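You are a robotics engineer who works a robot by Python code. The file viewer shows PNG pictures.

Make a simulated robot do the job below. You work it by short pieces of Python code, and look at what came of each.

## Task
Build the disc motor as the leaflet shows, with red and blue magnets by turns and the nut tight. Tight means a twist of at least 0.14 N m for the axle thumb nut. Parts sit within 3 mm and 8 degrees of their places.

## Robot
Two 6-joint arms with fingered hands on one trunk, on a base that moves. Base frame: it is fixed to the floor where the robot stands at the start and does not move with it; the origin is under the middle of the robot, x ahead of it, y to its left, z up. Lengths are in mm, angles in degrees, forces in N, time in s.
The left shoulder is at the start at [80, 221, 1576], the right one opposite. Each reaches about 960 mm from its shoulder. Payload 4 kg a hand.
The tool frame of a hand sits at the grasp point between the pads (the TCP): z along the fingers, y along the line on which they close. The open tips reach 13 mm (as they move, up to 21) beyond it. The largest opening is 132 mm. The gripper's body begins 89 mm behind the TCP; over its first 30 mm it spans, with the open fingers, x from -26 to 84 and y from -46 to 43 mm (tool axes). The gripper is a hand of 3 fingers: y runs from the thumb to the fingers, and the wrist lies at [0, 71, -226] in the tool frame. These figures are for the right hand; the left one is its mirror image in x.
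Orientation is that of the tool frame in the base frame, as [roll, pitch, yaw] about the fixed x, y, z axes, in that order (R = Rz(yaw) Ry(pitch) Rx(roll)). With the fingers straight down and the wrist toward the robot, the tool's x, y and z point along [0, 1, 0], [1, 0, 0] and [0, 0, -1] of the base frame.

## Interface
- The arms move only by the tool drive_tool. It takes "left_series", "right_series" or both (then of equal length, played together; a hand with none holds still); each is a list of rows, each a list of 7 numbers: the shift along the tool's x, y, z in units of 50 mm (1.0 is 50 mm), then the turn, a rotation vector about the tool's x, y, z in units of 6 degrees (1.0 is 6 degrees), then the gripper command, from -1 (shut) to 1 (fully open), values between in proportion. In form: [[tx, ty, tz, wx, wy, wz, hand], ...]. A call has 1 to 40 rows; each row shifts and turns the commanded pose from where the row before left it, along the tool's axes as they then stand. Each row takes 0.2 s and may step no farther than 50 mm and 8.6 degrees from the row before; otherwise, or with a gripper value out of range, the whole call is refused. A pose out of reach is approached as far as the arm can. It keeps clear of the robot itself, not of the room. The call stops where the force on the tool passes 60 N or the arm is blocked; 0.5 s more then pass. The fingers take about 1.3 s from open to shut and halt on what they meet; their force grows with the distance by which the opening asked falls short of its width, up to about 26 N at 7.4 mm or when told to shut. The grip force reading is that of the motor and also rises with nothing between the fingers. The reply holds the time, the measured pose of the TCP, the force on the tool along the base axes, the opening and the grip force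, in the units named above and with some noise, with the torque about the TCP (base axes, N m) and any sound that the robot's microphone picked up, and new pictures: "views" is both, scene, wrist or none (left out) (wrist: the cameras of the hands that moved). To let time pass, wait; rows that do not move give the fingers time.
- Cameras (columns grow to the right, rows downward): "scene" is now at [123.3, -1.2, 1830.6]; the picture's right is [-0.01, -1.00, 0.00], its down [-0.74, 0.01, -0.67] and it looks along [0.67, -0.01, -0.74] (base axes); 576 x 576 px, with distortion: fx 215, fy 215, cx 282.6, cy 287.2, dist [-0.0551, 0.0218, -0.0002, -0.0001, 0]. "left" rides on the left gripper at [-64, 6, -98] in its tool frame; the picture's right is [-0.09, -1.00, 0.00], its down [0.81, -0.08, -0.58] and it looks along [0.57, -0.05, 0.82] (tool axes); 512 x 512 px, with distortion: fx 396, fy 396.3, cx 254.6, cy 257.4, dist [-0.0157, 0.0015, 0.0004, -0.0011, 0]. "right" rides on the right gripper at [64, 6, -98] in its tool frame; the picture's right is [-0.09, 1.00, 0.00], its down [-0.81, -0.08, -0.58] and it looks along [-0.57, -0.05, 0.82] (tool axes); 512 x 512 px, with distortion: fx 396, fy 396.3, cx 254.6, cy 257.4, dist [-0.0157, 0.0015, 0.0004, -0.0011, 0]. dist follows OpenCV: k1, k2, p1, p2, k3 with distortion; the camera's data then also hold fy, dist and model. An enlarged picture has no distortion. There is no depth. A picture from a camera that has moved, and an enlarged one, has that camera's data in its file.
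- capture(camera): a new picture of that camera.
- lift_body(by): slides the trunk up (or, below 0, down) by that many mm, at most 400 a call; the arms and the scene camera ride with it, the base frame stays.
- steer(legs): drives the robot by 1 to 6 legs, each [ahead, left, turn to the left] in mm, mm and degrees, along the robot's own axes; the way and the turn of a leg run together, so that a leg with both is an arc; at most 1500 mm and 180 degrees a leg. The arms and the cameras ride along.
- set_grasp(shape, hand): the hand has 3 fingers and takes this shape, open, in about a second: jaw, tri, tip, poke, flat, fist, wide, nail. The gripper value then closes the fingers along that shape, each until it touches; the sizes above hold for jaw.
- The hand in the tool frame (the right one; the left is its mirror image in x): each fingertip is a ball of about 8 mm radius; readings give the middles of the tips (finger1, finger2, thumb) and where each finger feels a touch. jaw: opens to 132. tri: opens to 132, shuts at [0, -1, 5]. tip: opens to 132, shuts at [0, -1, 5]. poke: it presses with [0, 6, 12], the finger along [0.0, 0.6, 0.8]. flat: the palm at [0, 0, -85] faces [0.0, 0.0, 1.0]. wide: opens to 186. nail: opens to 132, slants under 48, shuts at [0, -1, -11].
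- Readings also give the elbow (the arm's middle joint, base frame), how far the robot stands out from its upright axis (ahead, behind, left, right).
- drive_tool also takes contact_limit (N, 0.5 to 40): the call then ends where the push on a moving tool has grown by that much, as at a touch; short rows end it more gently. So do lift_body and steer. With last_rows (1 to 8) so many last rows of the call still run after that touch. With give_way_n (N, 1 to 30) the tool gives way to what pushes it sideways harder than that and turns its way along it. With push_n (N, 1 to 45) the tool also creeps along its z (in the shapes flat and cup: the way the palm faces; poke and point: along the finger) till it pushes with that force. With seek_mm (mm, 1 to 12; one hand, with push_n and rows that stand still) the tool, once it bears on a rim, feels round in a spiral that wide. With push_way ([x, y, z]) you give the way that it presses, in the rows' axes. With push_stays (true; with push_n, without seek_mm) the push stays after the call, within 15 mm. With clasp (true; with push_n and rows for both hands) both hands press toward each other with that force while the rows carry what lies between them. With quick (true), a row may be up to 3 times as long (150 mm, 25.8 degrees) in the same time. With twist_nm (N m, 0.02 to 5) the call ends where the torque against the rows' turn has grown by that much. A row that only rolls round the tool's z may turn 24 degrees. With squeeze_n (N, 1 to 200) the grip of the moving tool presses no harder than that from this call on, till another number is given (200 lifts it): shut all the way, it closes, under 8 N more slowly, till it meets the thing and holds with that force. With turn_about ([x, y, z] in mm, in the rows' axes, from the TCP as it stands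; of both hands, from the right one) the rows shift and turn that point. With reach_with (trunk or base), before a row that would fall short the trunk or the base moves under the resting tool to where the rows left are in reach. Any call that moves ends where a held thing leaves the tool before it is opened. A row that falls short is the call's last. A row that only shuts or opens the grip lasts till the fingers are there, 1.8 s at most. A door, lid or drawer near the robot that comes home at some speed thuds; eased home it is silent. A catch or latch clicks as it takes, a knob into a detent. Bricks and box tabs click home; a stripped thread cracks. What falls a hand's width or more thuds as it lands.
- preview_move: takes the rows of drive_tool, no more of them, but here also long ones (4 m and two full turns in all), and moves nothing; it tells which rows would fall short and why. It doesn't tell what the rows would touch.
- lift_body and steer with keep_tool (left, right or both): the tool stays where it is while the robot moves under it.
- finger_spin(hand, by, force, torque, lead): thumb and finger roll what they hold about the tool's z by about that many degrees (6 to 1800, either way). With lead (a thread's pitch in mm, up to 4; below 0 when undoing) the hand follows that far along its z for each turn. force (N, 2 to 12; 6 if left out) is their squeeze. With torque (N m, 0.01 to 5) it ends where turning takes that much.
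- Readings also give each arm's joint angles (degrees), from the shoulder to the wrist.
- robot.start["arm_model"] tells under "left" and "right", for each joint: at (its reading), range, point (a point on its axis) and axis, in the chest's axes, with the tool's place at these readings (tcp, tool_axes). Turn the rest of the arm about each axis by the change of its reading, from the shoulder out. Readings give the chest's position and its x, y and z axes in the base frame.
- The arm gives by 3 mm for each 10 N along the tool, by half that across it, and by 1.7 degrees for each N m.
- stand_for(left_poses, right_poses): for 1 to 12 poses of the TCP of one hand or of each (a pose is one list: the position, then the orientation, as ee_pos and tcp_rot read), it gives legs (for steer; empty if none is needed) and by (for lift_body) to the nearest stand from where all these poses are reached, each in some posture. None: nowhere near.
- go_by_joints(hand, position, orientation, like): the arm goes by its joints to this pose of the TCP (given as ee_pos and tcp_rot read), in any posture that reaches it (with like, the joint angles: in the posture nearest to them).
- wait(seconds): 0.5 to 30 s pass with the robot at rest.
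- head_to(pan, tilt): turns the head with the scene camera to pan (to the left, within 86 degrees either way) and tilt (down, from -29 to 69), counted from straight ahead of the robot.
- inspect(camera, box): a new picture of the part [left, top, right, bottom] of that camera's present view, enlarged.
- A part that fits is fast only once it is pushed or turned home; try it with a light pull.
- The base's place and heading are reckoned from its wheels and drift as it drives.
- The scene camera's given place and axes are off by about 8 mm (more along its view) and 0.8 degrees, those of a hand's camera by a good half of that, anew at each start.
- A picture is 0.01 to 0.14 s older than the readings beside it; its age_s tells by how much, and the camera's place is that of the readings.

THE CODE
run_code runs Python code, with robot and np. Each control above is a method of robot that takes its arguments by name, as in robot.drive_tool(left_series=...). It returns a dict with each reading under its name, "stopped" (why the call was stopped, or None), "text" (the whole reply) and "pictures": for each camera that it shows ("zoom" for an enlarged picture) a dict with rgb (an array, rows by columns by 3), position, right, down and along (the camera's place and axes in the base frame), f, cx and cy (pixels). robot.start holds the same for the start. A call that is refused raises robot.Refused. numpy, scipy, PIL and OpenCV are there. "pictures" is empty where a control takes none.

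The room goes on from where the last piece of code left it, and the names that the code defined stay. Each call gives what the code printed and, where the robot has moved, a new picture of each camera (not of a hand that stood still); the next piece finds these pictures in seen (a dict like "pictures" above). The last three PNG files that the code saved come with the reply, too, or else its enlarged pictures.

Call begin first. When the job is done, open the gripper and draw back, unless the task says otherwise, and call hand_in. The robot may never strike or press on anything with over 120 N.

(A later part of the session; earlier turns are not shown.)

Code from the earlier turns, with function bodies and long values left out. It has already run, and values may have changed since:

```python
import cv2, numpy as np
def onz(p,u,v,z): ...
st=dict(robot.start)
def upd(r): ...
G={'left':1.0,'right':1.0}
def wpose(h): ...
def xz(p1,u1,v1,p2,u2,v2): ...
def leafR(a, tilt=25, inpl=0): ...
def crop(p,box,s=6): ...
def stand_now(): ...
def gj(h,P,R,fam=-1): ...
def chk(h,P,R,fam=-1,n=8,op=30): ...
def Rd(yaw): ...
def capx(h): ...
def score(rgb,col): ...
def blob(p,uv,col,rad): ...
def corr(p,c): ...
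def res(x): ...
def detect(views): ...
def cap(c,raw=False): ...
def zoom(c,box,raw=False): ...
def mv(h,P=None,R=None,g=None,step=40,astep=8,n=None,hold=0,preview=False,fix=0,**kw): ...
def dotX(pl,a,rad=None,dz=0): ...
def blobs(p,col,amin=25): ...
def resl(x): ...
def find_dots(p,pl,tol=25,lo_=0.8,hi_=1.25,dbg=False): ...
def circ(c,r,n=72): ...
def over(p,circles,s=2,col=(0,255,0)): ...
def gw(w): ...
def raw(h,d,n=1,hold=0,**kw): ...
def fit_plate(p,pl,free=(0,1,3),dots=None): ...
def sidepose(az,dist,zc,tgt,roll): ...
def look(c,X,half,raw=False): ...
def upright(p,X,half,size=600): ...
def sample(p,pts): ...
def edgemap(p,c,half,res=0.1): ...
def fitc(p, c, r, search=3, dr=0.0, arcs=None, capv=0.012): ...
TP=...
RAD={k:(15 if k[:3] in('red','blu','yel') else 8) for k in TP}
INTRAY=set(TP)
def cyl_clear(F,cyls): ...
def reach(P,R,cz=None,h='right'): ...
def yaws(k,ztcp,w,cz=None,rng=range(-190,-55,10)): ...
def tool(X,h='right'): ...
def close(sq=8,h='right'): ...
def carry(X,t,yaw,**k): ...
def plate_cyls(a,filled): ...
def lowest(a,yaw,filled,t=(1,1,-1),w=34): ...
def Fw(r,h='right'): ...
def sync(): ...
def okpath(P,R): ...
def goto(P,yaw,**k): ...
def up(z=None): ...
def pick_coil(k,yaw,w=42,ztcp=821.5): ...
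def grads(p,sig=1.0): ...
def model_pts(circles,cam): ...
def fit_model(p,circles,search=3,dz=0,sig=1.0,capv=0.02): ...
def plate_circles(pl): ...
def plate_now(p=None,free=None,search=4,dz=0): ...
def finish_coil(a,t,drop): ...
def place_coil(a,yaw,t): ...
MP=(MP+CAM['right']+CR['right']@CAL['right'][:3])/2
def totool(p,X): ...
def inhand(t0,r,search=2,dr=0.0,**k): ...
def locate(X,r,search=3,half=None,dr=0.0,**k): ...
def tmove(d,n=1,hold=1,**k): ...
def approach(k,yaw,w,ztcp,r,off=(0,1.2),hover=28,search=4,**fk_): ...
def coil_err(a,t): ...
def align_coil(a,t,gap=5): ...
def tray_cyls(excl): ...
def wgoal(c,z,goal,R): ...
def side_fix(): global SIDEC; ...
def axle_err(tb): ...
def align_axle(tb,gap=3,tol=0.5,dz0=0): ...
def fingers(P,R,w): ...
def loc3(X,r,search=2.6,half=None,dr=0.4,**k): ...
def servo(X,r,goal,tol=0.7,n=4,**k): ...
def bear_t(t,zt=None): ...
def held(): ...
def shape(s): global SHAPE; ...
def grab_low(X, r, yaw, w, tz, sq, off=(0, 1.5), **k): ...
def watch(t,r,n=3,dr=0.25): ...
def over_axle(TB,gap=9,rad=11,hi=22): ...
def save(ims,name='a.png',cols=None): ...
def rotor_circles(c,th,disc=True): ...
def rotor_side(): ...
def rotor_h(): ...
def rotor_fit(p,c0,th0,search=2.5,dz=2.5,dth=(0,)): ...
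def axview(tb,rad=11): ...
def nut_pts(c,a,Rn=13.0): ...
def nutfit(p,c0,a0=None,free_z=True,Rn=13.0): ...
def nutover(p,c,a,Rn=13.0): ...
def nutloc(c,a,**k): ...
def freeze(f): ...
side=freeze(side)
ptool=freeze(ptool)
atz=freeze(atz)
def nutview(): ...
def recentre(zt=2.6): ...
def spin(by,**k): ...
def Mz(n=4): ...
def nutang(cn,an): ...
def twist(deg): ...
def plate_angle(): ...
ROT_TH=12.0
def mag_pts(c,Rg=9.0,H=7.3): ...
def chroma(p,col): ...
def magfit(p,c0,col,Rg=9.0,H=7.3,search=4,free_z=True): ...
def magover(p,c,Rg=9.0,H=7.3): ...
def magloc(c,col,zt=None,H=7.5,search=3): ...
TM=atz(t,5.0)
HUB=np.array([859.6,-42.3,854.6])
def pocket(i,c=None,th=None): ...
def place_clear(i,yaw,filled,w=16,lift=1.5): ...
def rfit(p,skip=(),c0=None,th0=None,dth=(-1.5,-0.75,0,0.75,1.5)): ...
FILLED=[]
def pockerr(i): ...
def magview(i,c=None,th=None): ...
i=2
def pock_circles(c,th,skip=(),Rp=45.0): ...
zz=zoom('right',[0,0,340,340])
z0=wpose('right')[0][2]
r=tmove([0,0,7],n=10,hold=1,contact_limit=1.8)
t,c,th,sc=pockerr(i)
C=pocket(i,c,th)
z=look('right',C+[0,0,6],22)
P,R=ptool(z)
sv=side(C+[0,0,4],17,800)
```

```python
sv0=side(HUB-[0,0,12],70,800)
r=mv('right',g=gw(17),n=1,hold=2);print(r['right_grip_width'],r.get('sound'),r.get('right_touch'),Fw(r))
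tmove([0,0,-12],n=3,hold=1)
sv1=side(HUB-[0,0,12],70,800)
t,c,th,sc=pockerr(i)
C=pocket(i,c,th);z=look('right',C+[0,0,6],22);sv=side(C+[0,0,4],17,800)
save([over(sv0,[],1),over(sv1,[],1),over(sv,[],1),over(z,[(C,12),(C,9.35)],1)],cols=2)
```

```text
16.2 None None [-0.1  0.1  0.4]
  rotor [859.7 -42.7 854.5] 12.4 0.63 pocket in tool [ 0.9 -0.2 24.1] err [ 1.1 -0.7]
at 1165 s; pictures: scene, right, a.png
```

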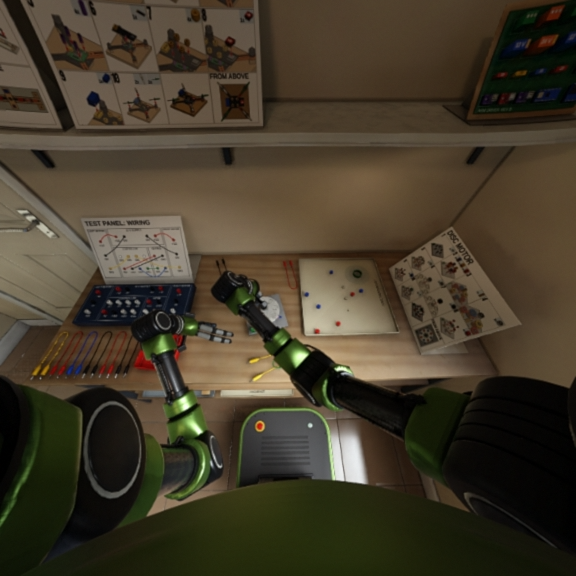

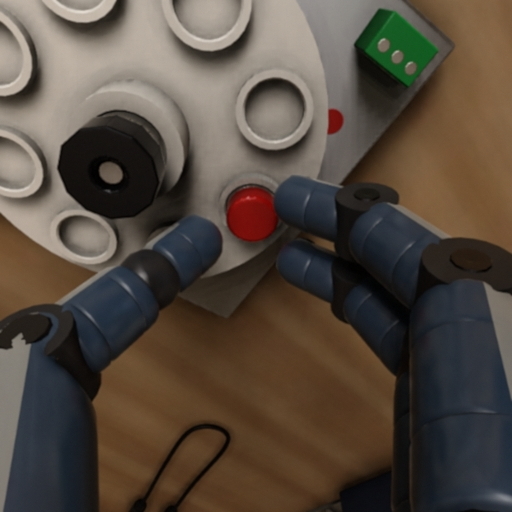

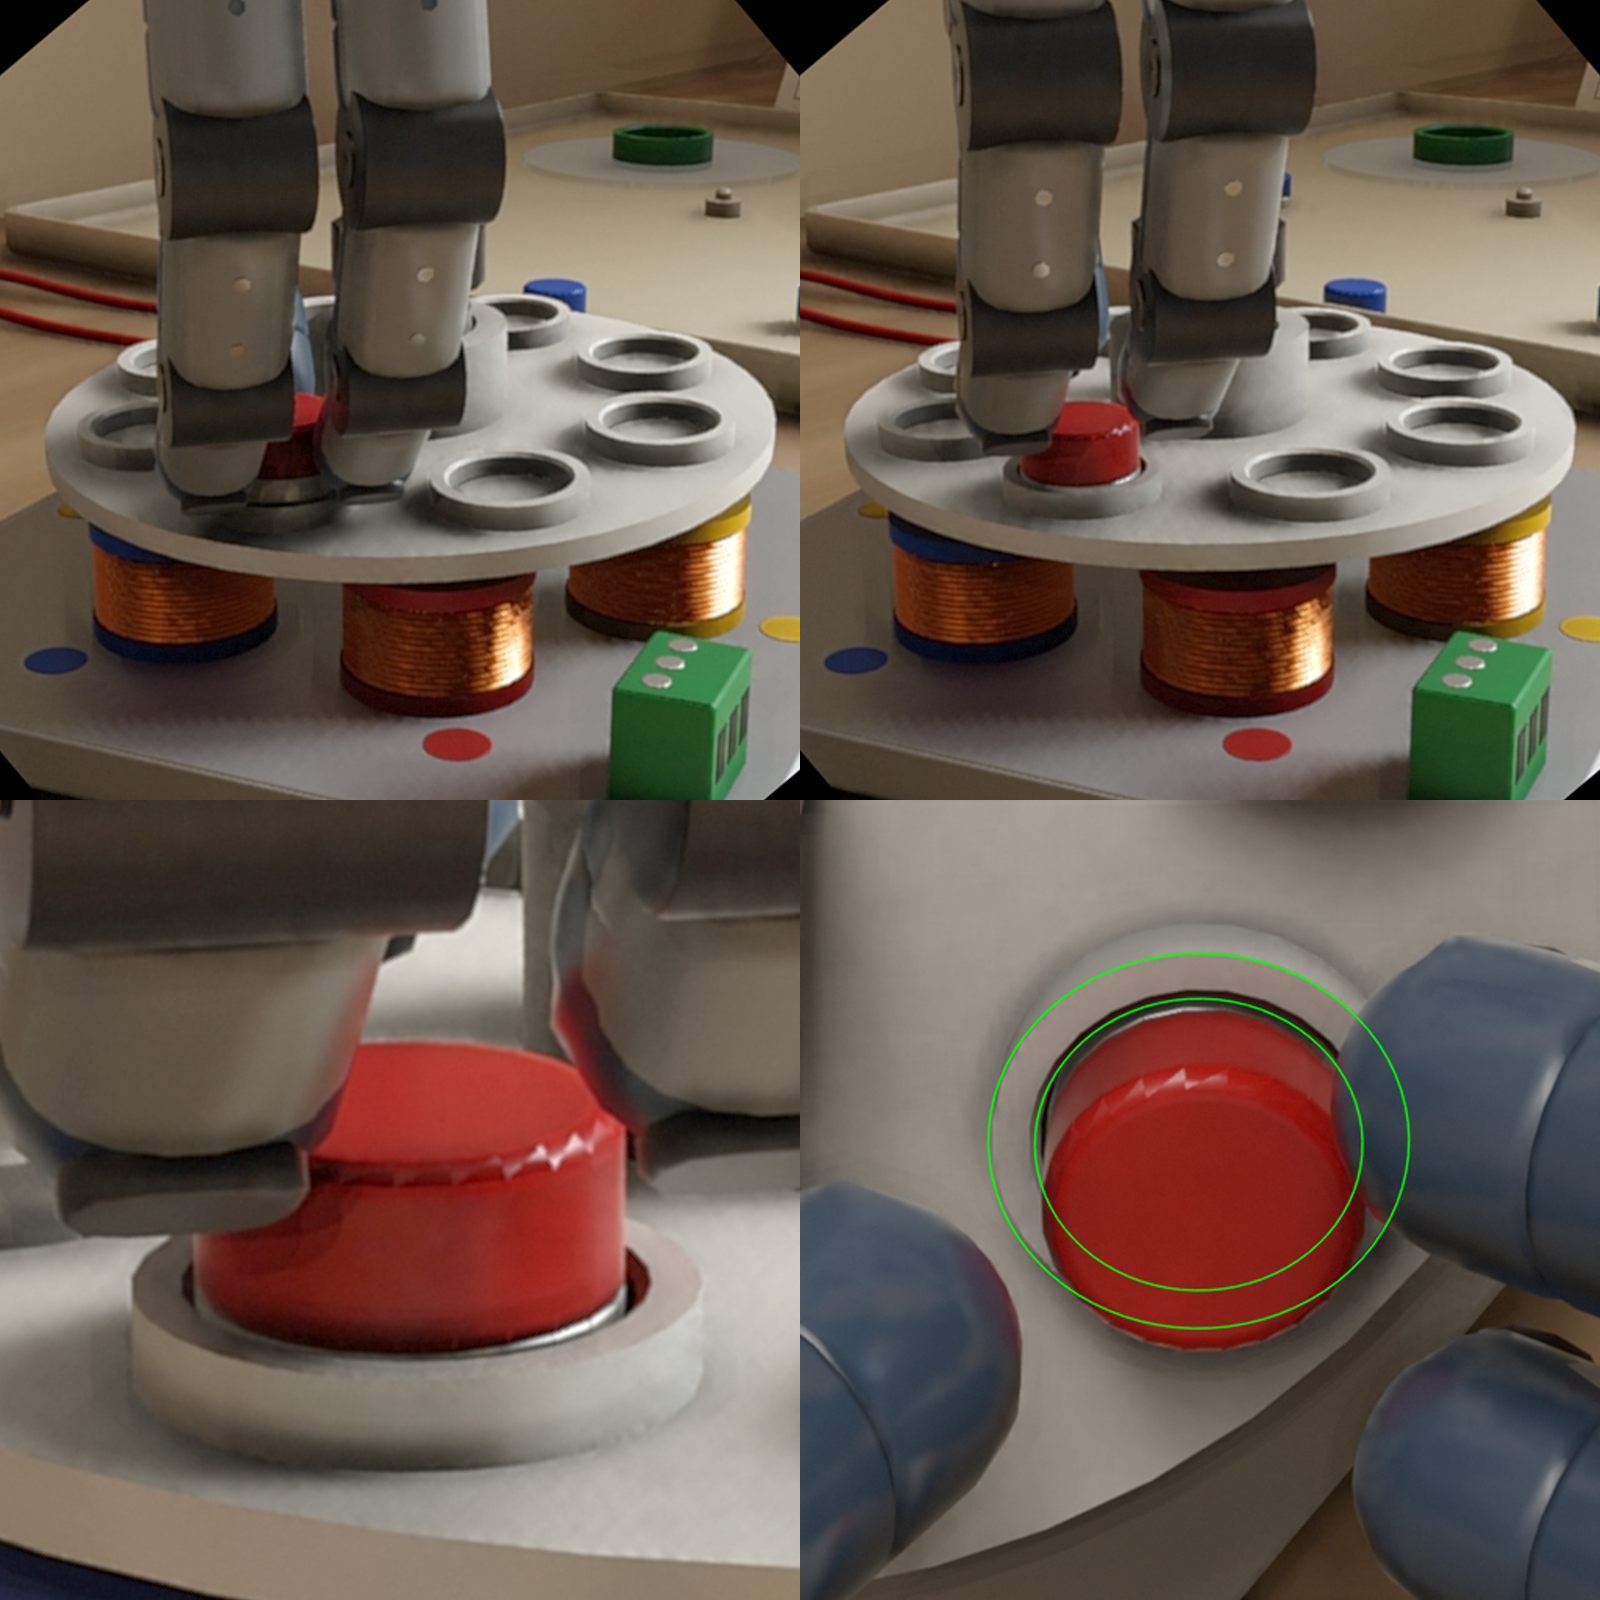

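```python
FILLED.append(2)
raw('right',[0,0,50],n=3)
goto([900,-250,930],-125);goto([915,-400,930],-140,hold=2)
p=cap('right');zz=zoom('right',[0,0,512,512])
cs=[(np.array([*TP[k][:2],814]),9) for k in INTRAY if k!='cover']+[(np.array([988.5,-395.6,808]),5),(np.array([936,-396,808]),5),(np.array([867,-396,808]),5),(np.array([*TP['cover'][:2],812]),19)]
save([over(zz,cs,3)])
```

```text
at 1170 s; pictures: scene, right, a.png
```

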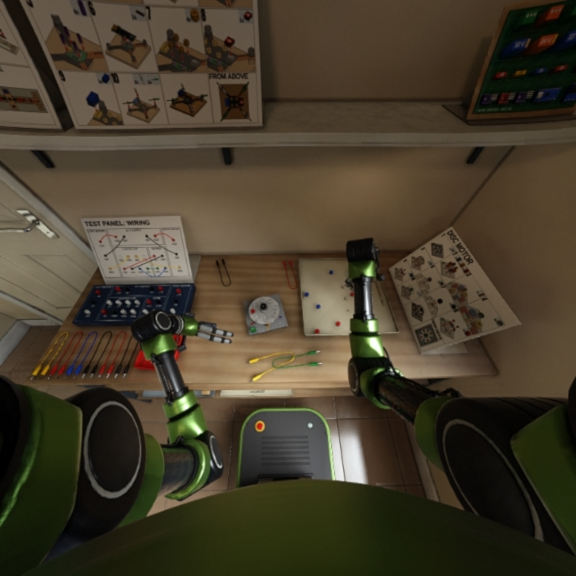

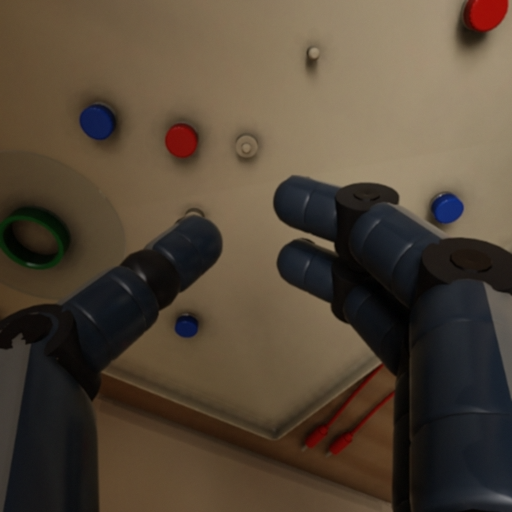

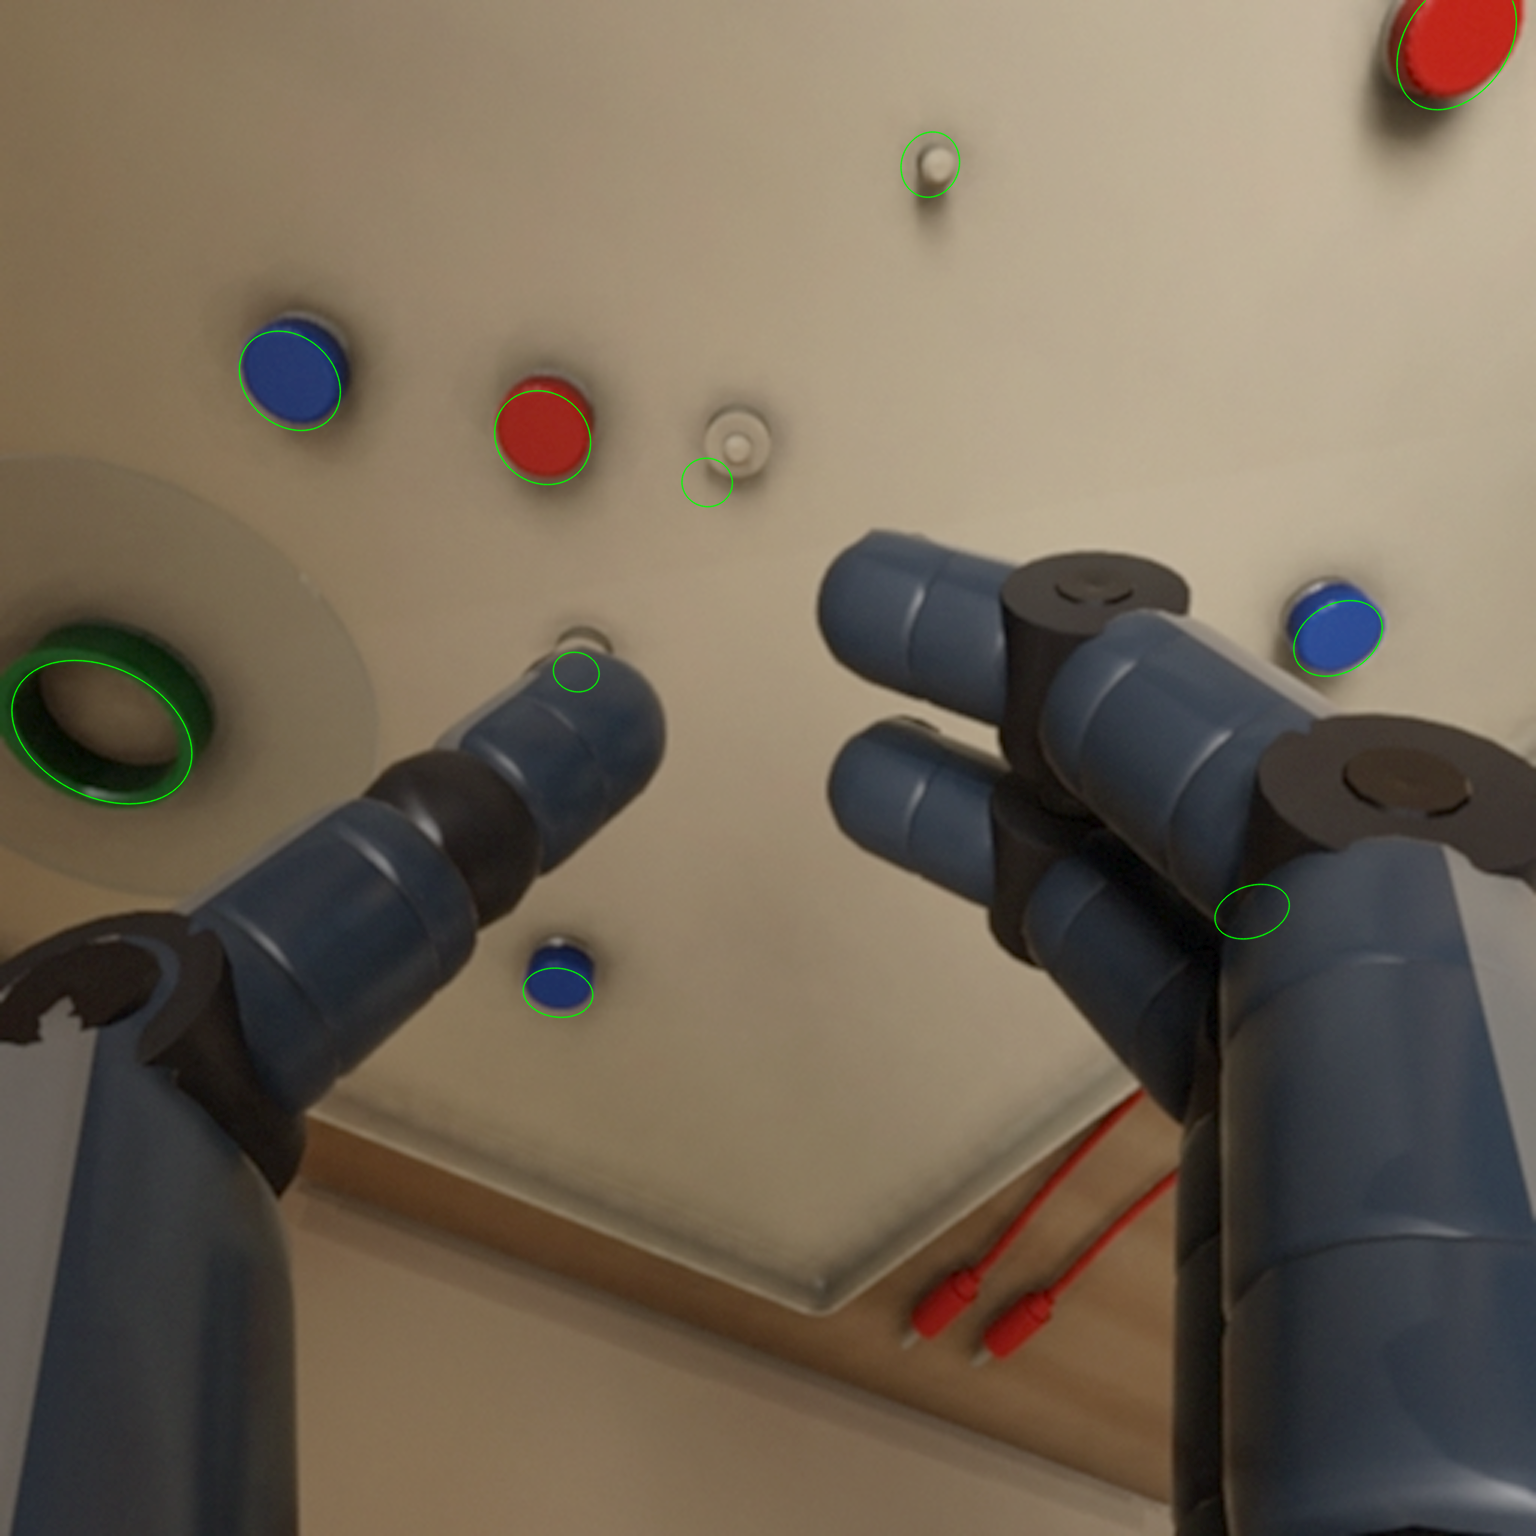

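```python
print(onz(zz,738/3,443/3,808),onz(zz,585/3,652/3,808),onz(zz,938/3,163/3,812))
PEGS=[onz(zz,738/3,443/3,808)[:2],onz(zz,585/3,652/3,808)[:2]]
for k in INTRAY:
    if k!='cover': TP[k][2]=814
def tray_cyls(excl):
    c={k:(*TP[k],RAD[k]) for k in INTRAY if k!=excl}
    if 'cover' in c: c['cdisc']=(*TP['cover'][:2],805,60)
    for i,(x,y) in enumerate(PEGS):c['peg%d'%i]=(x,y,808,7);c['pin%d'%i]=(x,y,813,2.5)
    c['pin']=(866,-396,815,3)
    for t in np.linspace(0,1,160):
        for j,(x,y) in enumerate([(757+400*t,-199),(757+400*t,-581),(757,-199-384*t),(1157,-199-384*t)]): c['rim%d'%j+'_%.3f'%t]=(x,y,817,2)
    return c
for k in ['r2','r3','r4','b2','b3']: print(k,[(y[0],y[1],y[2][:4]) for y in yaws(k,818,19,rng=range(-190,-55,10))])
```

```text
[ 925.9 -395.1  808. ] [ 983.1 -396.1  808. ] [ 865.9 -395.5  812. ]
r2 [(-190, 0.7, 'peg0'), (-180, -1.1, 'pin0'), (-170, -1.3, 'pin0'), (-160, 0.4, 'pin0'), (-150, 4.3, 'pin0'), (-140, 0.4, 'pin0'), (-130, -1.3, 'pin0'), (-120, -1.1, 'pin0'), (-110, 0.6, 'peg0')]
r3 [(-170, 18.5, 'rim2'), (-160, 12.9, 'rim2'), (-150, 8.2, 'rim2'), (-140, 4.6, 'rim2'), (-130, 2.0, 'rim2'), (-120, 0.6, 'rim2'), (-110, 0.1, 'rim2'), (-100, 0.2, 'rim2')]
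r4 [(-160, -9.1, 'rim2'), (-150, -7.5, 'rim2'), (-140, -6.2, 'rim2'), (-130, -7.9, 'rim2'), (-120, -9.1, 'rim2'), (-110, -9.5, 'rim2'), (-100, -9.5, 'rim2'), (-90, -9.0, 'rim2')]
b2 [(-190, -0.1, 'r2'), (-180, -1.1, 'r2'), (-170, -0.1, 'r2'), (-160, 1.7, 'r2'), (-150, 0.6, 'r2'), (-140, -1.0, 'r2'), (-130, -0.7, 'r2'), (-120, 1.7, 'r2')]
b3 [(-180, -8.3, 'rim0'), (-170, -8.7, 'rim0'), (-160, -9.5, 'rim0'), (-150, -9.5, 'rim0'), (-140, -9.5, 'rim0'), (-130, -8.6, 'rim0'), (-120, -8.1, 'rim0'), (-110, -5.5, 'rim0'), (-100, -1.7, 'rim0'), (-90, 2.5, 'rim0')]
at 1170 s; pictures: none, as the robot has not moved
```

```python
def mag_down(k,yaw,w=19):
    col=k[0];R=Rd(yaw) if np.isscalar(yaw) else yaw;X=np.array(TP[k],float)
    mv('right',g=gw(w),n=1)
    goto(X+[0,0,60],R);mv('right',X-R@[0,2,30],R,hold=3)
    c,t,z,sc=magloc(X,col,search=5);assert sc>0.5
    tmove([t[0],t[1]-2,t[2]-19],n=2,hold=3)
    c,t,z,sc=magloc(c,col);assert sc>0.5
    if np.hypot(t[0],t[1]-2)>1.5:
        tmove([t[0],t[1]-2,0],hold=3);c,t,z,sc=magloc(c,col)
    r_=tmove([t[0],t[1]-2,t[2]-8.5],n=4,hold=2,contact_limit=2.0)
    if r_['stopped']: print('EARLY STOP',r_.get('right_touch'))
    c,t,z,sc=magloc(c,col)
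    if not r_['stopped']:
        if np.hypot(t[0],t[1]-2)>0.9: tmove([t[0],t[1]-2,0],hold=2)
        r_=tmove([0,0,6],n=8,hold=0,contact_limit=2.0);print('floor',bool(r_['stopped']),r_.get('right_touch'))
        c,t,z,sc=magloc(c,col)
        if np.hypot(t[0],t[1]-2)>1.2:
            tmove([t[0],t[1]-2,-0.4],hold=3);c,t,z,sc=magloc(c,col)
    TP[k]=c.tolist();return c,t,z
def mag_close(k,c):
    global TM
    col=k[0];G['right']=-1
    r=upd(robot.drive_tool(right_series=[[0,0,0,0,0,0,-1]]*2,squeeze_n=3,push_n=1.5));print('closed',r['stopped'],r['right_grip_width'],r['right_finger_force'],r.get('right_touch'))
    raw('right',[0,0,6],n=3,hold=1);t=np.array([-0.3,1,5.6])
    for i in range(2):
        r=upd(robot.wait(seconds=1));p=cap('right');P,R=ptool(p);c,t,z,sc=magloc(P+R@t,col,search=2);print('  w',r['right_grip_width'],r['right_finger_force'],r.get('right_touch'))
    TM=atz(t,5.0);ok=7.5<r['right_grip_width']<12.5 and t[2]<7.5;print('TM',TM,ok);return ok,c,z
c,t,z=mag_down('r2',-150);save([magover(z,c,H=7.5)])
```

```text
mag [ 945.  -428.   813.3] 0.68 t [ 0.3  2.5 31.5] free z 31.5
  mag [ 945.7 -427.8  812.2] 0.69 t [ 0.3  2.  19.1] free z 19.1
  mag [ 946.3 -427.   812.7] 0.72 t [-1.4  1.6  6.3] free z 6.3
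floor True None
  mag [ 945.3 -427.7  813.3] 0.74 t [-0.2  2.4  5.6] free z 5.6
at 1178 s; pictures: scene, right, a.png
```

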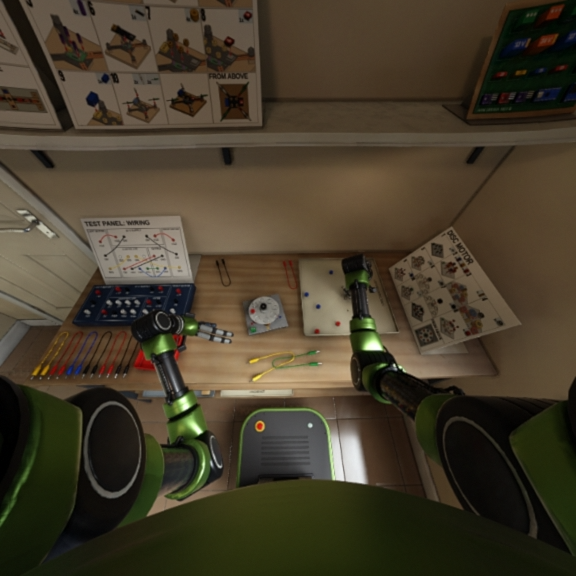

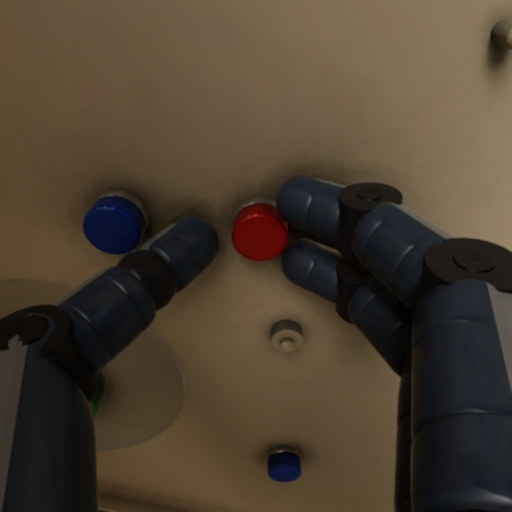

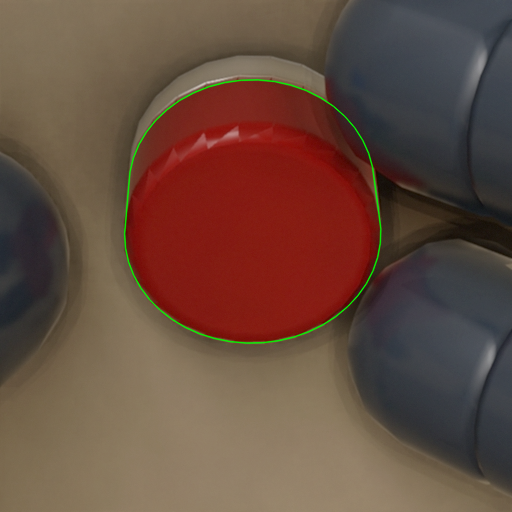

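```python
def to_pocket(i,yaw):
    R=Rd(yaw);C=pocket(i)
    raw('right',[0,0,40],n=4)
    goto([930,-220,910],-130,step=22);goto(C+[0,0,66],R,step=22)
    assert st['right_grip_width']>7,'lost'
    mv('right',C+[0,0,26]-R@[TM[0],TM[1],0],R,step=8,hold=3)
    return pock_align(i)
def pock_align(i,zt=20.5,tol=0.55):
    global ROT_TH
    for n in range(5):
        t,c,th,sc=pockerr(i);assert sc>0.45;ROT_TH=th
        e=t-[TM[0]+0.3,TM[1],zt]
        if np.hypot(e[0],e[1])<tol and abs(e[2])<1.6 or n==4: break
        tmove([e[0],e[1],e[2] if abs(e[2])>1.0 else 0],n=1+int(abs(e[2])/4),hold=3)
    return t,c,th
ok,c,z=mag_close('r2',c);im0=magover(z,c,H=7.5)
assert ok;INTRAY.discard('r2')
i=0;t,c,th=to_pocket(i,-150);magview(i,c,th)
```

```text
closed None 7.2 2.8 [[6.1, 9.5, 5.2], [-7.6, 9.4, 7.0], [-0.8, -7.7, 6.9]]
  mag [ 947.  -429.4  818.5] 0.55 t [-0.7  1.7  6.4] free z 6.4
  w 6.6 3.3 [[6.2, 9.3, 5.6], [-7.0, 8.8, 5.5], [0.4, -5.9, 4.5]]
  mag [ 946.9 -429.4  818.6] 0.55 t [-0.7  1.7  6.3] free z 6.3
  w 6.6 3.3 [[6.2, 8.8, 5.3], [-6.6, 8.9, 6.3], [1.0, -6.4, 4.9]]
TM [0.2 1.7 5. ] False
Traceback (most recent call last):
  File "code173", line 17, in <module>
    assert ok;INTRAY.discard('r2')
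           ^^
AssertionError
at 1183 s; pictures: scene, right, 1702_zoom.png, 1706_zoom.png
```

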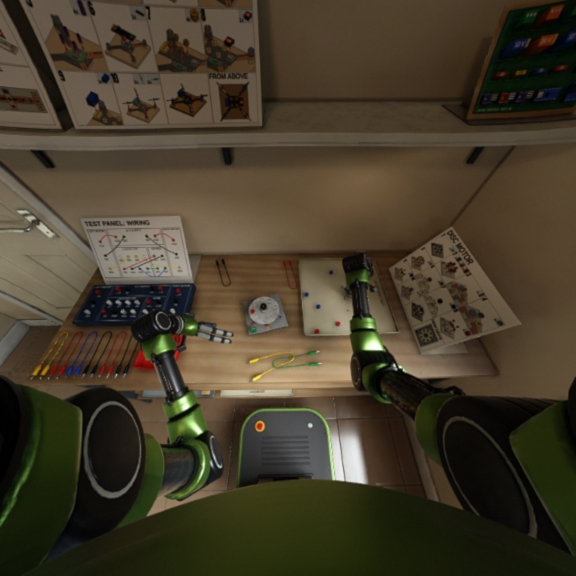

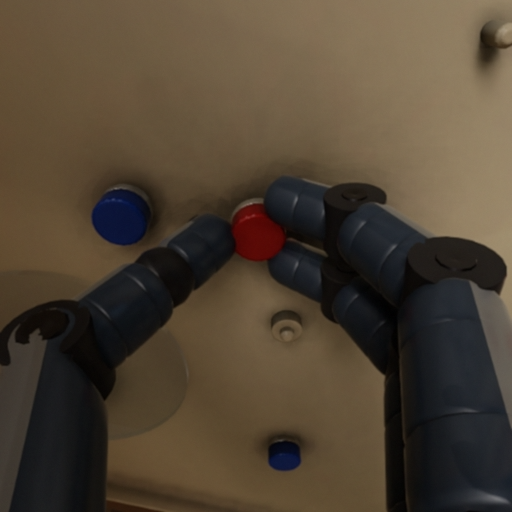

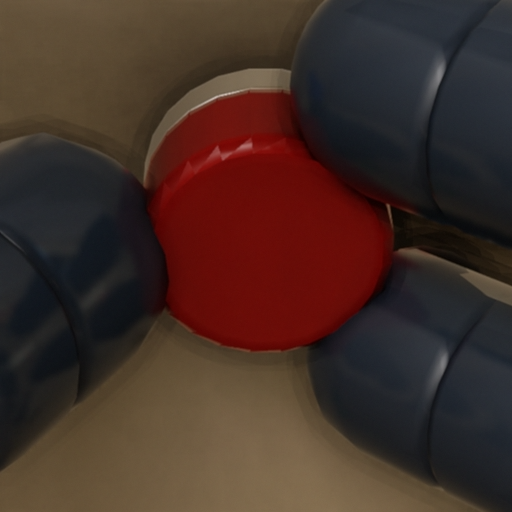

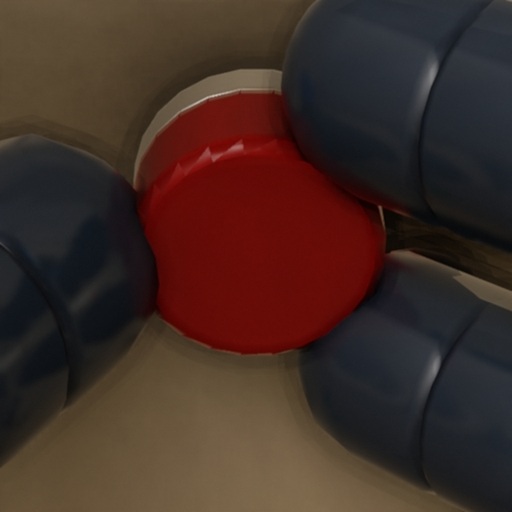

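```python
t=np.array([-0.7,1.7,6.3])
for n in range(2):
    r=upd(robot.wait(seconds=4));p=cap('right');P,R=ptool(p);c,t,z,sc=magloc(P+R@t,'r',search=2);print('  w',r['right_grip_width'],r['right_finger_force'],r.get('right_touch'),r['right_fingertips'])
save([magover(z,c,H=7.5)])
```

```text
mag [ 946.9 -429.4  818.5] 0.55 t [-0.7  1.7  6.4] free z 6.4
  w 6.6 2.9 [[5.9, 9.2, 5.7], [-7.5, 8.7, 5.3], [0.7, -6.3, 4.9]] [[11.4, 13.8, 5.8], [-12.5, 13.5, 5.7], [0.3, -13.5, 4.6]]
  mag [ 946.9 -429.4  818.6] 0.55 t [-0.7  1.7  6.4] free z 6.4
  w 6.6 2.8 [[5.8, 8.6, 5.4], [-6.8, 8.8, 6.1], [1.4, -6.4, 5.1]] [[11.4, 13.8, 5.8], [-12.5, 13.5, 5.7], [0.3, -13.5, 4.6]]
at 1191 s; pictures: scene, a.png
```

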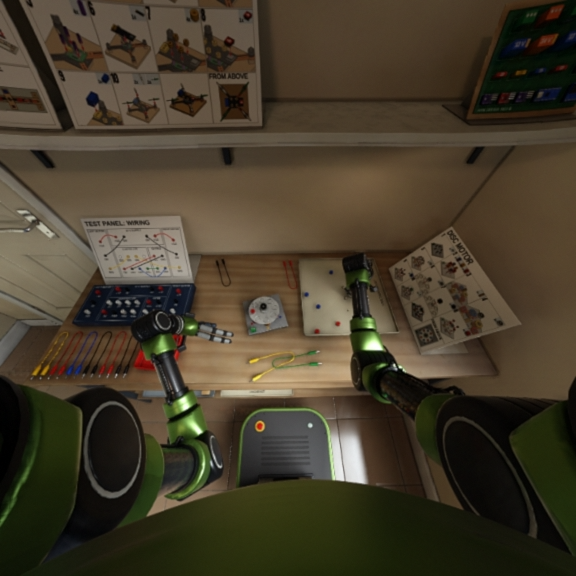

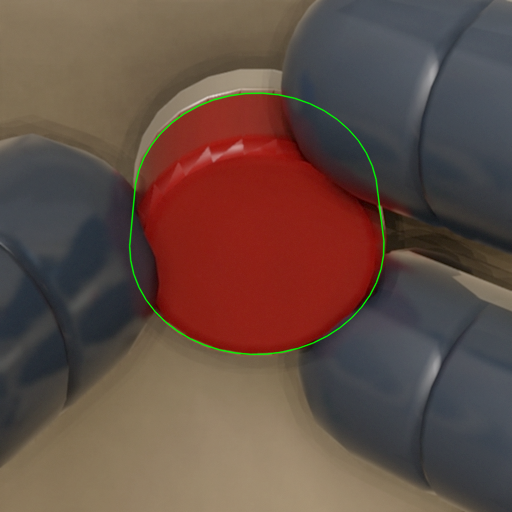

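```python
TM=np.array([-0.1,1.7,5.6]);INTRAY.discard('r2')
def held(): return st['right_grip_width']>4 and st.get('right_touch') is not None
def to_pocket(i,yaw):
    R=Rd(yaw);C=pocket(i)
    raw('right',[0,0,40],n=4)
    goto([930,-220,910],-130,step=22);goto(C+[0,0,66],R,step=22)
    assert held(),'lost'
    mv('right',C+[0,0,26]-R@[TM[0],TM[1],0],R,step=8,hold=3)
    p=cap('right');P,R_=ptool(p);c,t,z,sc=magloc(P+R_@TM,CURCOL,search=2);TM[1]=t[1]
    return pock_align(i,zt=15.5+TM[2])
CURCOL='r'
i=0;t,c,th=to_pocket(i,-150);magview(i,c,th)
```

```text
mag [903.8 -29.8 863.9] 0.53 t [-0.6  1.7  6.2] free z 6.2
  rotor [859.  -42.3 856.9] 12.2 0.59 pocket in tool [ 1.6 -0.5 24.3] err [ 1.7 -2.2]
  rotor [860.1 -41.5 854.5] 12.3 0.59 pocket in tool [-0.4  2.4 21.5] err [-0.3  0.7]
  rotor [859.3 -42.5 853.9] 12.3 0.59 pocket in tool [ 0.1  1.5 21.5] err [ 0.2 -0.2]
at 1201 s; pictures: scene, right, a.png
```

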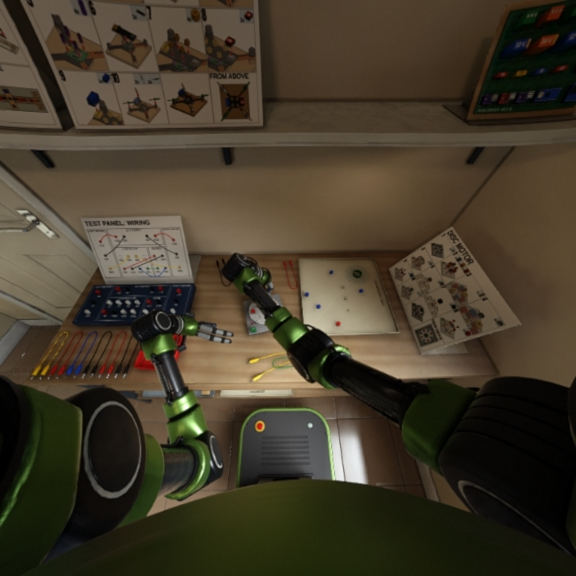

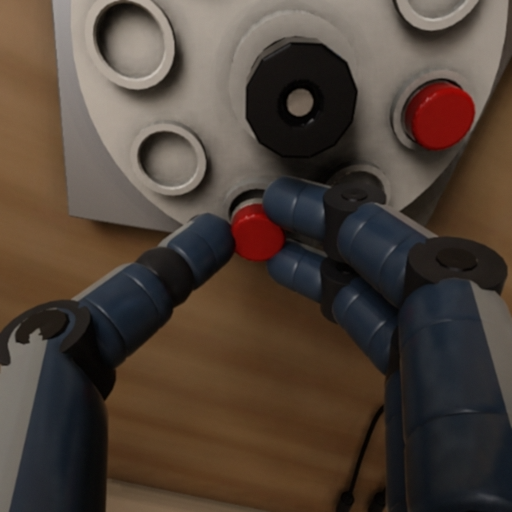

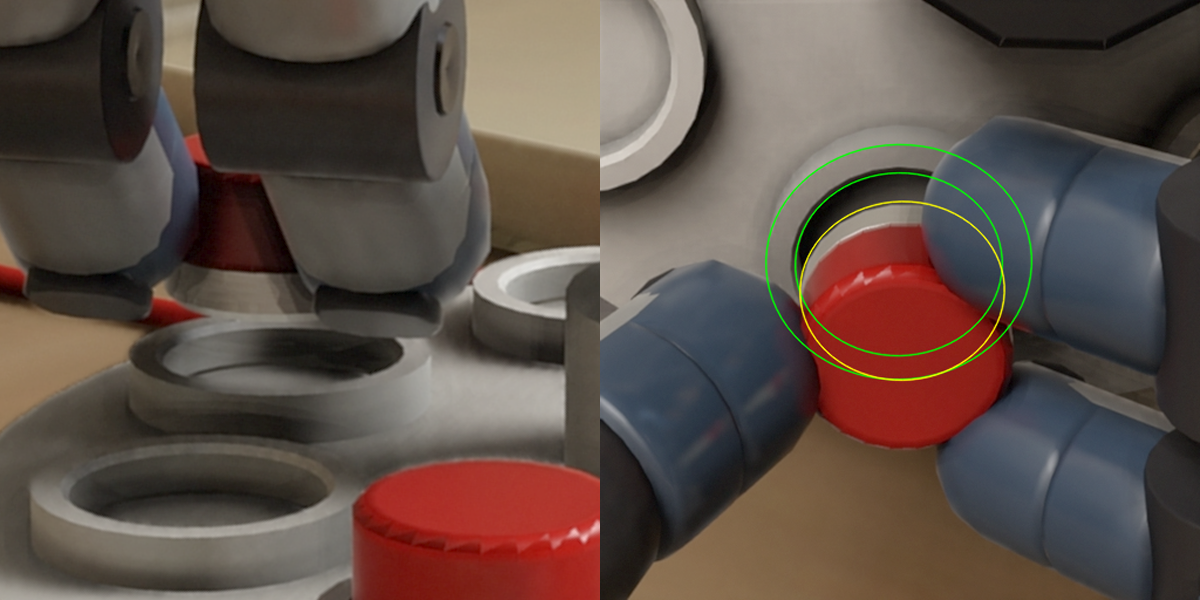

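```python
def put(i,wopen=15,tz=None):
    r=tmove([0,0,7.5],n=10,hold=1,contact_limit=1.5);print('put',bool(r['stopped']),Fw(r),r['right_grip_width'],r.get('right_touch'))
    C=pocket(i);z0=look('right',C+[0,0,6],22)
    r=mv('right',g=gw(wopen),n=1,hold=2);print(' open',r['right_grip_width'],r.get('sound'),r.get('right_touch'),Fw(r))
    tmove([0,0,-14],n=3,hold=1);FILLED.append(i)
    t,c,th,sc=pockerr(i);C=pocket(i,c,th);z=look('right',C+[0,0,6],22);sv=side(C+[0,0,4],20,512)
    cm,s_=magfit(z,C+[0,0,8],CURCOL,H=7.5,search=2);print(' magnet - pocket',cm-C,round(s_,2))
    save([over(z0,[],1),over(sv,[],1),over(z,[(C,12),(C+[0,0,7.2],9)],1)])
put(0)
```

```text
put False [ 0.2 -0.6  0.1] 6.8 [[6.6, 9.8, 7.3], [-6.8, 9.3, 6.5], [1.2, -6.3, 5.1]]
 open 16.6 None None [ 0.2 -0.   0.2]
  rotor [859.8 -42.8 853. ] 12.8 0.62 pocket in tool [-0.6  2.  26.3] err [-0.5  0.4]
 magnet - pocket [0.5 0.3 5.6] 0.68
at 1206 s; pictures: scene, right, a.png
```

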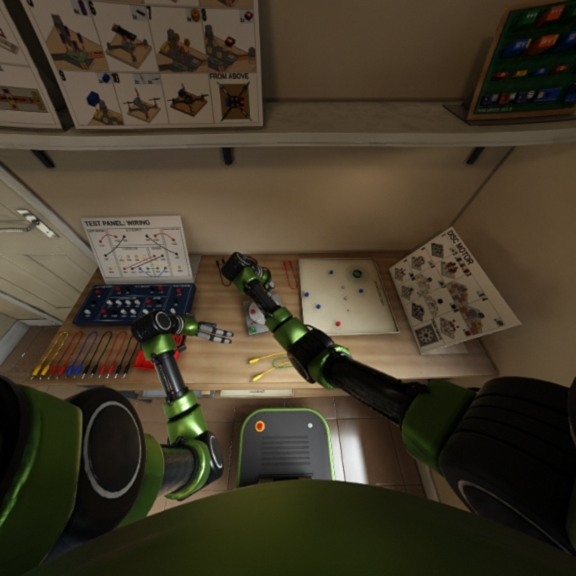

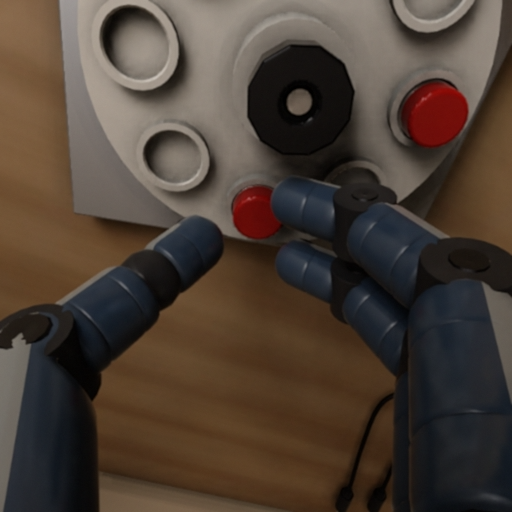

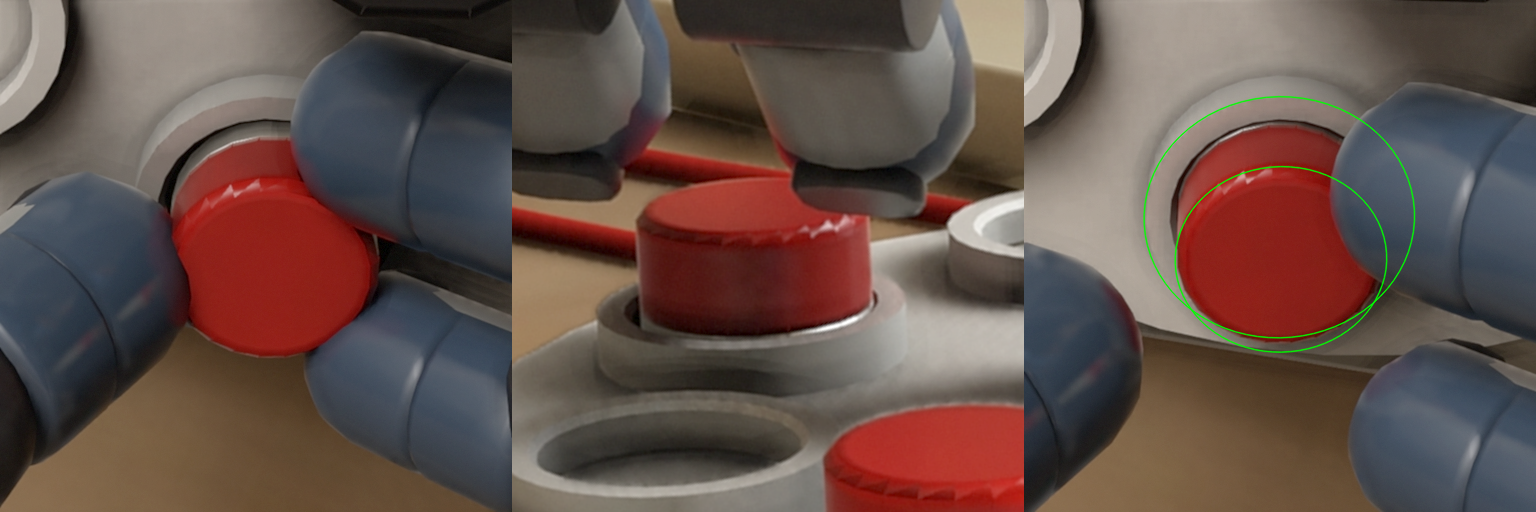

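```python
def mag_close(k,c):
    global TM
    col=k[0];G['right']=-1
    r=upd(robot.drive_tool(right_series=[[0,0,0,0,0,0,-1]]*2,squeeze_n=3,push_n=1.5));print('closed',r['stopped'],r['right_grip_width'],r['right_finger_force'],r.get('right_touch'))
    raw('right',[0,0,6],n=3,hold=1);t=np.array([-0.3,1,5.6]);ts=[]
    for i in range(2):
        r=upd(robot.wait(seconds=1+i));p=cap('right');P,R=ptool(p);c,t,z,sc=magloc(P+R@t,col,search=2);ts.append(t);print('  w',r['right_grip_width'],r['right_finger_force'],r.get('right_touch'))
    # the magnet lies midway between the two fingers: take its depth from that
    d=t-MP;TM=MP+d*(-0.1-MP[0])/d[0]
    ok=5<r['right_grip_width']<12.5 and TM[2]<7 and np.linalg.norm(atz(ts[0],5)-atz(ts[1],5))<0.3 and c[2]>815.5;print('TM',TM,ok);return ok,c,z
def leave():
    raw('right',[0,0,55],n=3);goto([900,-230,915],-130)
leave();goto([830,-320,900],-145)
c,t,z=mag_down('r3',-155,w=20);save([magover(z,c,H=7.5)])
```

```text
mag [ 805.1 -340.6  813.3] 0.79 t [ 1.3 -0.4 32.9] free z 32.9
  mag [ 805.3 -340.1  812.1] 0.72 t [-0.6  1.6 18.3] free z 18.3
  mag [ 806.2 -339.1  812.6] 0.72 t [-0.7  4.   9.3] free z 9.3
floor True None
  mag [ 806.1 -340.5  812.2] 0.78 t [0.9 1.8 5.6] free z 5.6
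at 1219 s; pictures: scene, right, a.png
```

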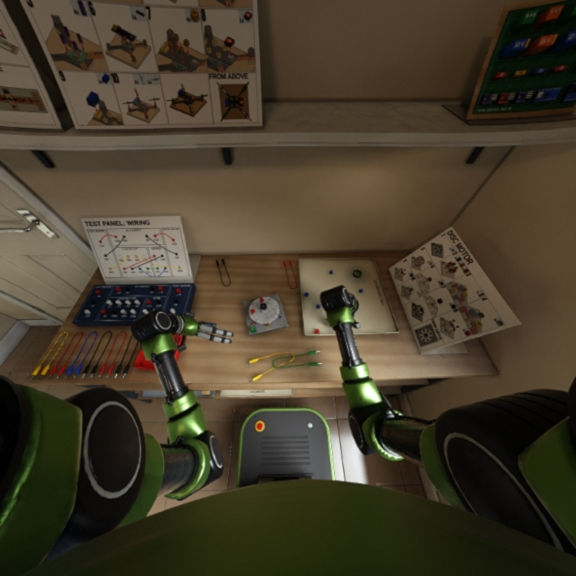

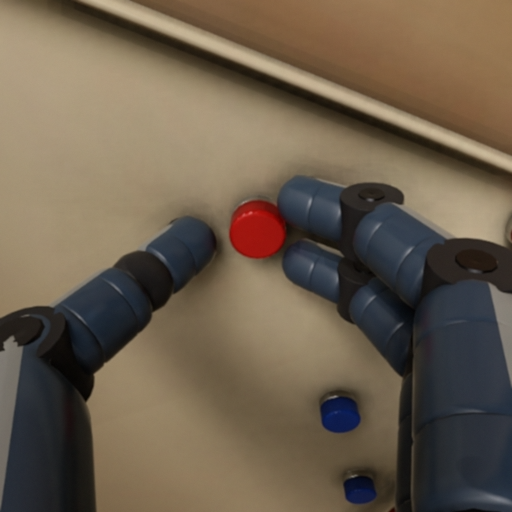

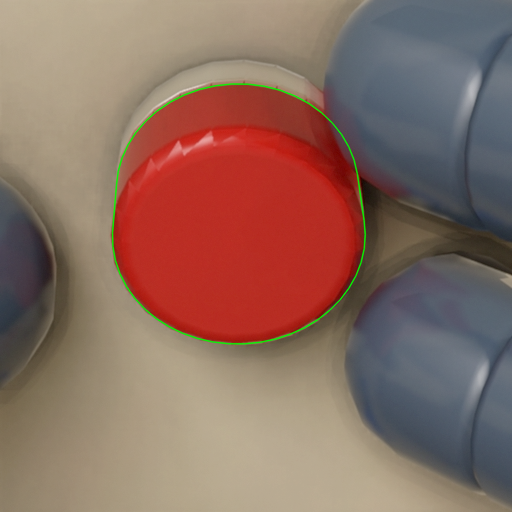

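```python
def to_pocket(i,yaw,via=None):
    R=Rd(yaw);C=pocket(i)
    raw('right',[0,0,40],n=4);P0=wpose('right')[0]
    goto(via or [min(930,P0[0]+30),-220,910],-130,step=22);goto(C+[0,0,66],R,step=22)
    assert held(),'lost'
    mv('right',C+[0,0,27]-R@[TM[0],TM[1],0],R,step=8,hold=3)
    p=cap('right');P,R_=ptool(p);c,t,z,sc=magloc(P+R_@TM,CURCOL,search=2);print(atz(t,TM[2]));TM[1]=t[1]
    return pock_align(i,zt=15.5+TM[2])
ok,c,z=mag_close('r3',c);save([magover(z,c,H=7.5)])
assert ok;INTRAY.discard('r3')
i=4;t,c,th=to_pocket(i,-120);magview(i,c,th)
```

```text
closed None 9.5 3.1 [[8.8, 8.4, 4.8], [-4.8, 7.6, 5.8], [1.1, -8.7, 7.1]]
  mag [ 805.6 -340.9  818.4] 0.55 t [1.  1.4 5.1] free z 5.1
  w 9.4 3.2 [[7.9, 9.5, 5.0], [-5.7, 7.5, 5.3], [1.8, -6.2, 4.4]]
  mag [ 805.6 -341.   818.3] 0.56 t [1.  1.3 5.2] free z 5.2
  w 9.1 3.1 [[8.3, 8.9, 5.1], [-6.3, 7.4, 4.8], [1.3, -5.9, 4.3]]
TM [-0.1  1.2  6.9] True
  mag [815.3 -52.1 867.5] 0.61 t [0.9 1.4 5.5] free z 5.5
[0.  1.3 6.9]
  rotor [861.5 -42.  852.4] 12.3 0.48 pocket in tool [-0.7 -0.1 31.7] err [-0.6 -1.4]
  rotor [861.8 -42.  854. ] 12.5 0.43 pocket in tool [-0.2  1.2 21.5] err [-0.1 -0.2]
Traceback (most recent call last):
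  File "code178", line 11, in <module>
    i=4;t,c,th=to_pocket(i,-120);magview(i,c,th)
               ~~~~~~~~~^^^^^^^^
  File "code178", line 8, in to_pocket
    return pock_align(i,zt=15.5+TM[2])
  File "code173", line 11, in pock_align
    t,c,th,sc=pockerr(i);assert sc>0.45;ROT_TH=th
                                ^^^^^^^
AssertionError
at 1233 s; pictures: scene, right, a.png
```

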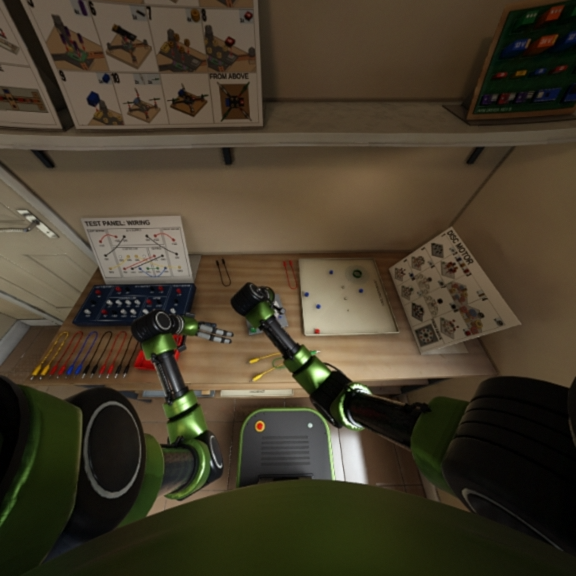

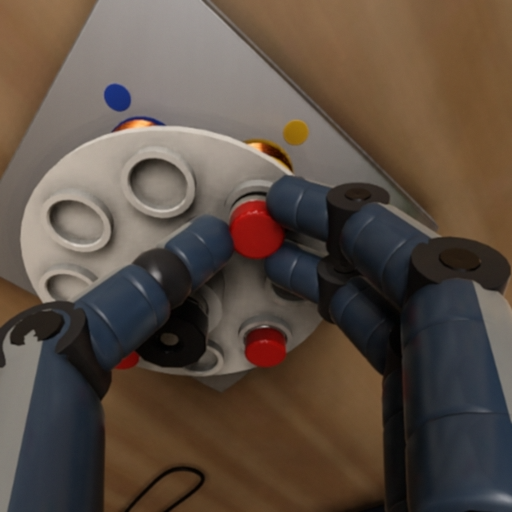

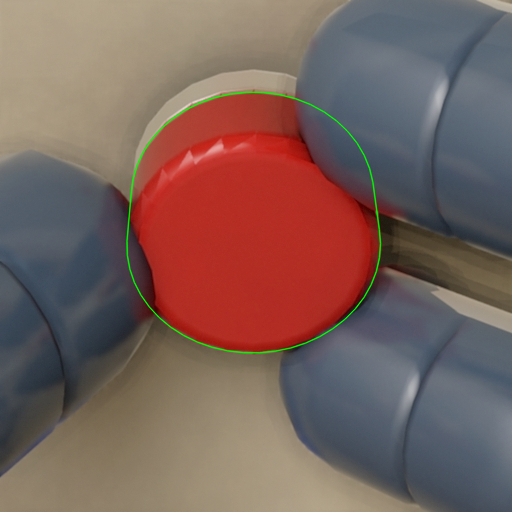

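```python
p=cap('right');P,R_=ptool(p);c,t,z,sc=magloc(P+R_@TM,CURCOL,search=2);TM=atz(t,t[2]-0.6);print(TM)
t,c,th,sc=pockerr(i)
C=pocket(i,c,th);z=look('right',C+[0,0,6],26);P,R=ptool(z);sv=side(C+[0,0,4],20,800)
print('side right in tool',R.T@sv['right'],'along',R.T@sv['along'])
save([over(sv,[],1),over(z,[(C,12),(C-[0,0,.8],9.4),(P+R@(TM+[0,0,11.5]),9,(255,255,0))],1)])
```

```text
mag [817.2 -52.6 858.9] 0.54 t [0.8 1.3 5.6] free z 5.6
[1.2 1.4 5. ]
  rotor [861.8 -42.  854.1] 12.5 0.43 pocket in tool [-0.2  1.2 21.4] err [-1.4 -0.1]
side right in tool [ 0.9  0.5 -0. ] along [ 0.5 -0.8  0.3]
at 1233 s; pictures: a.png
```

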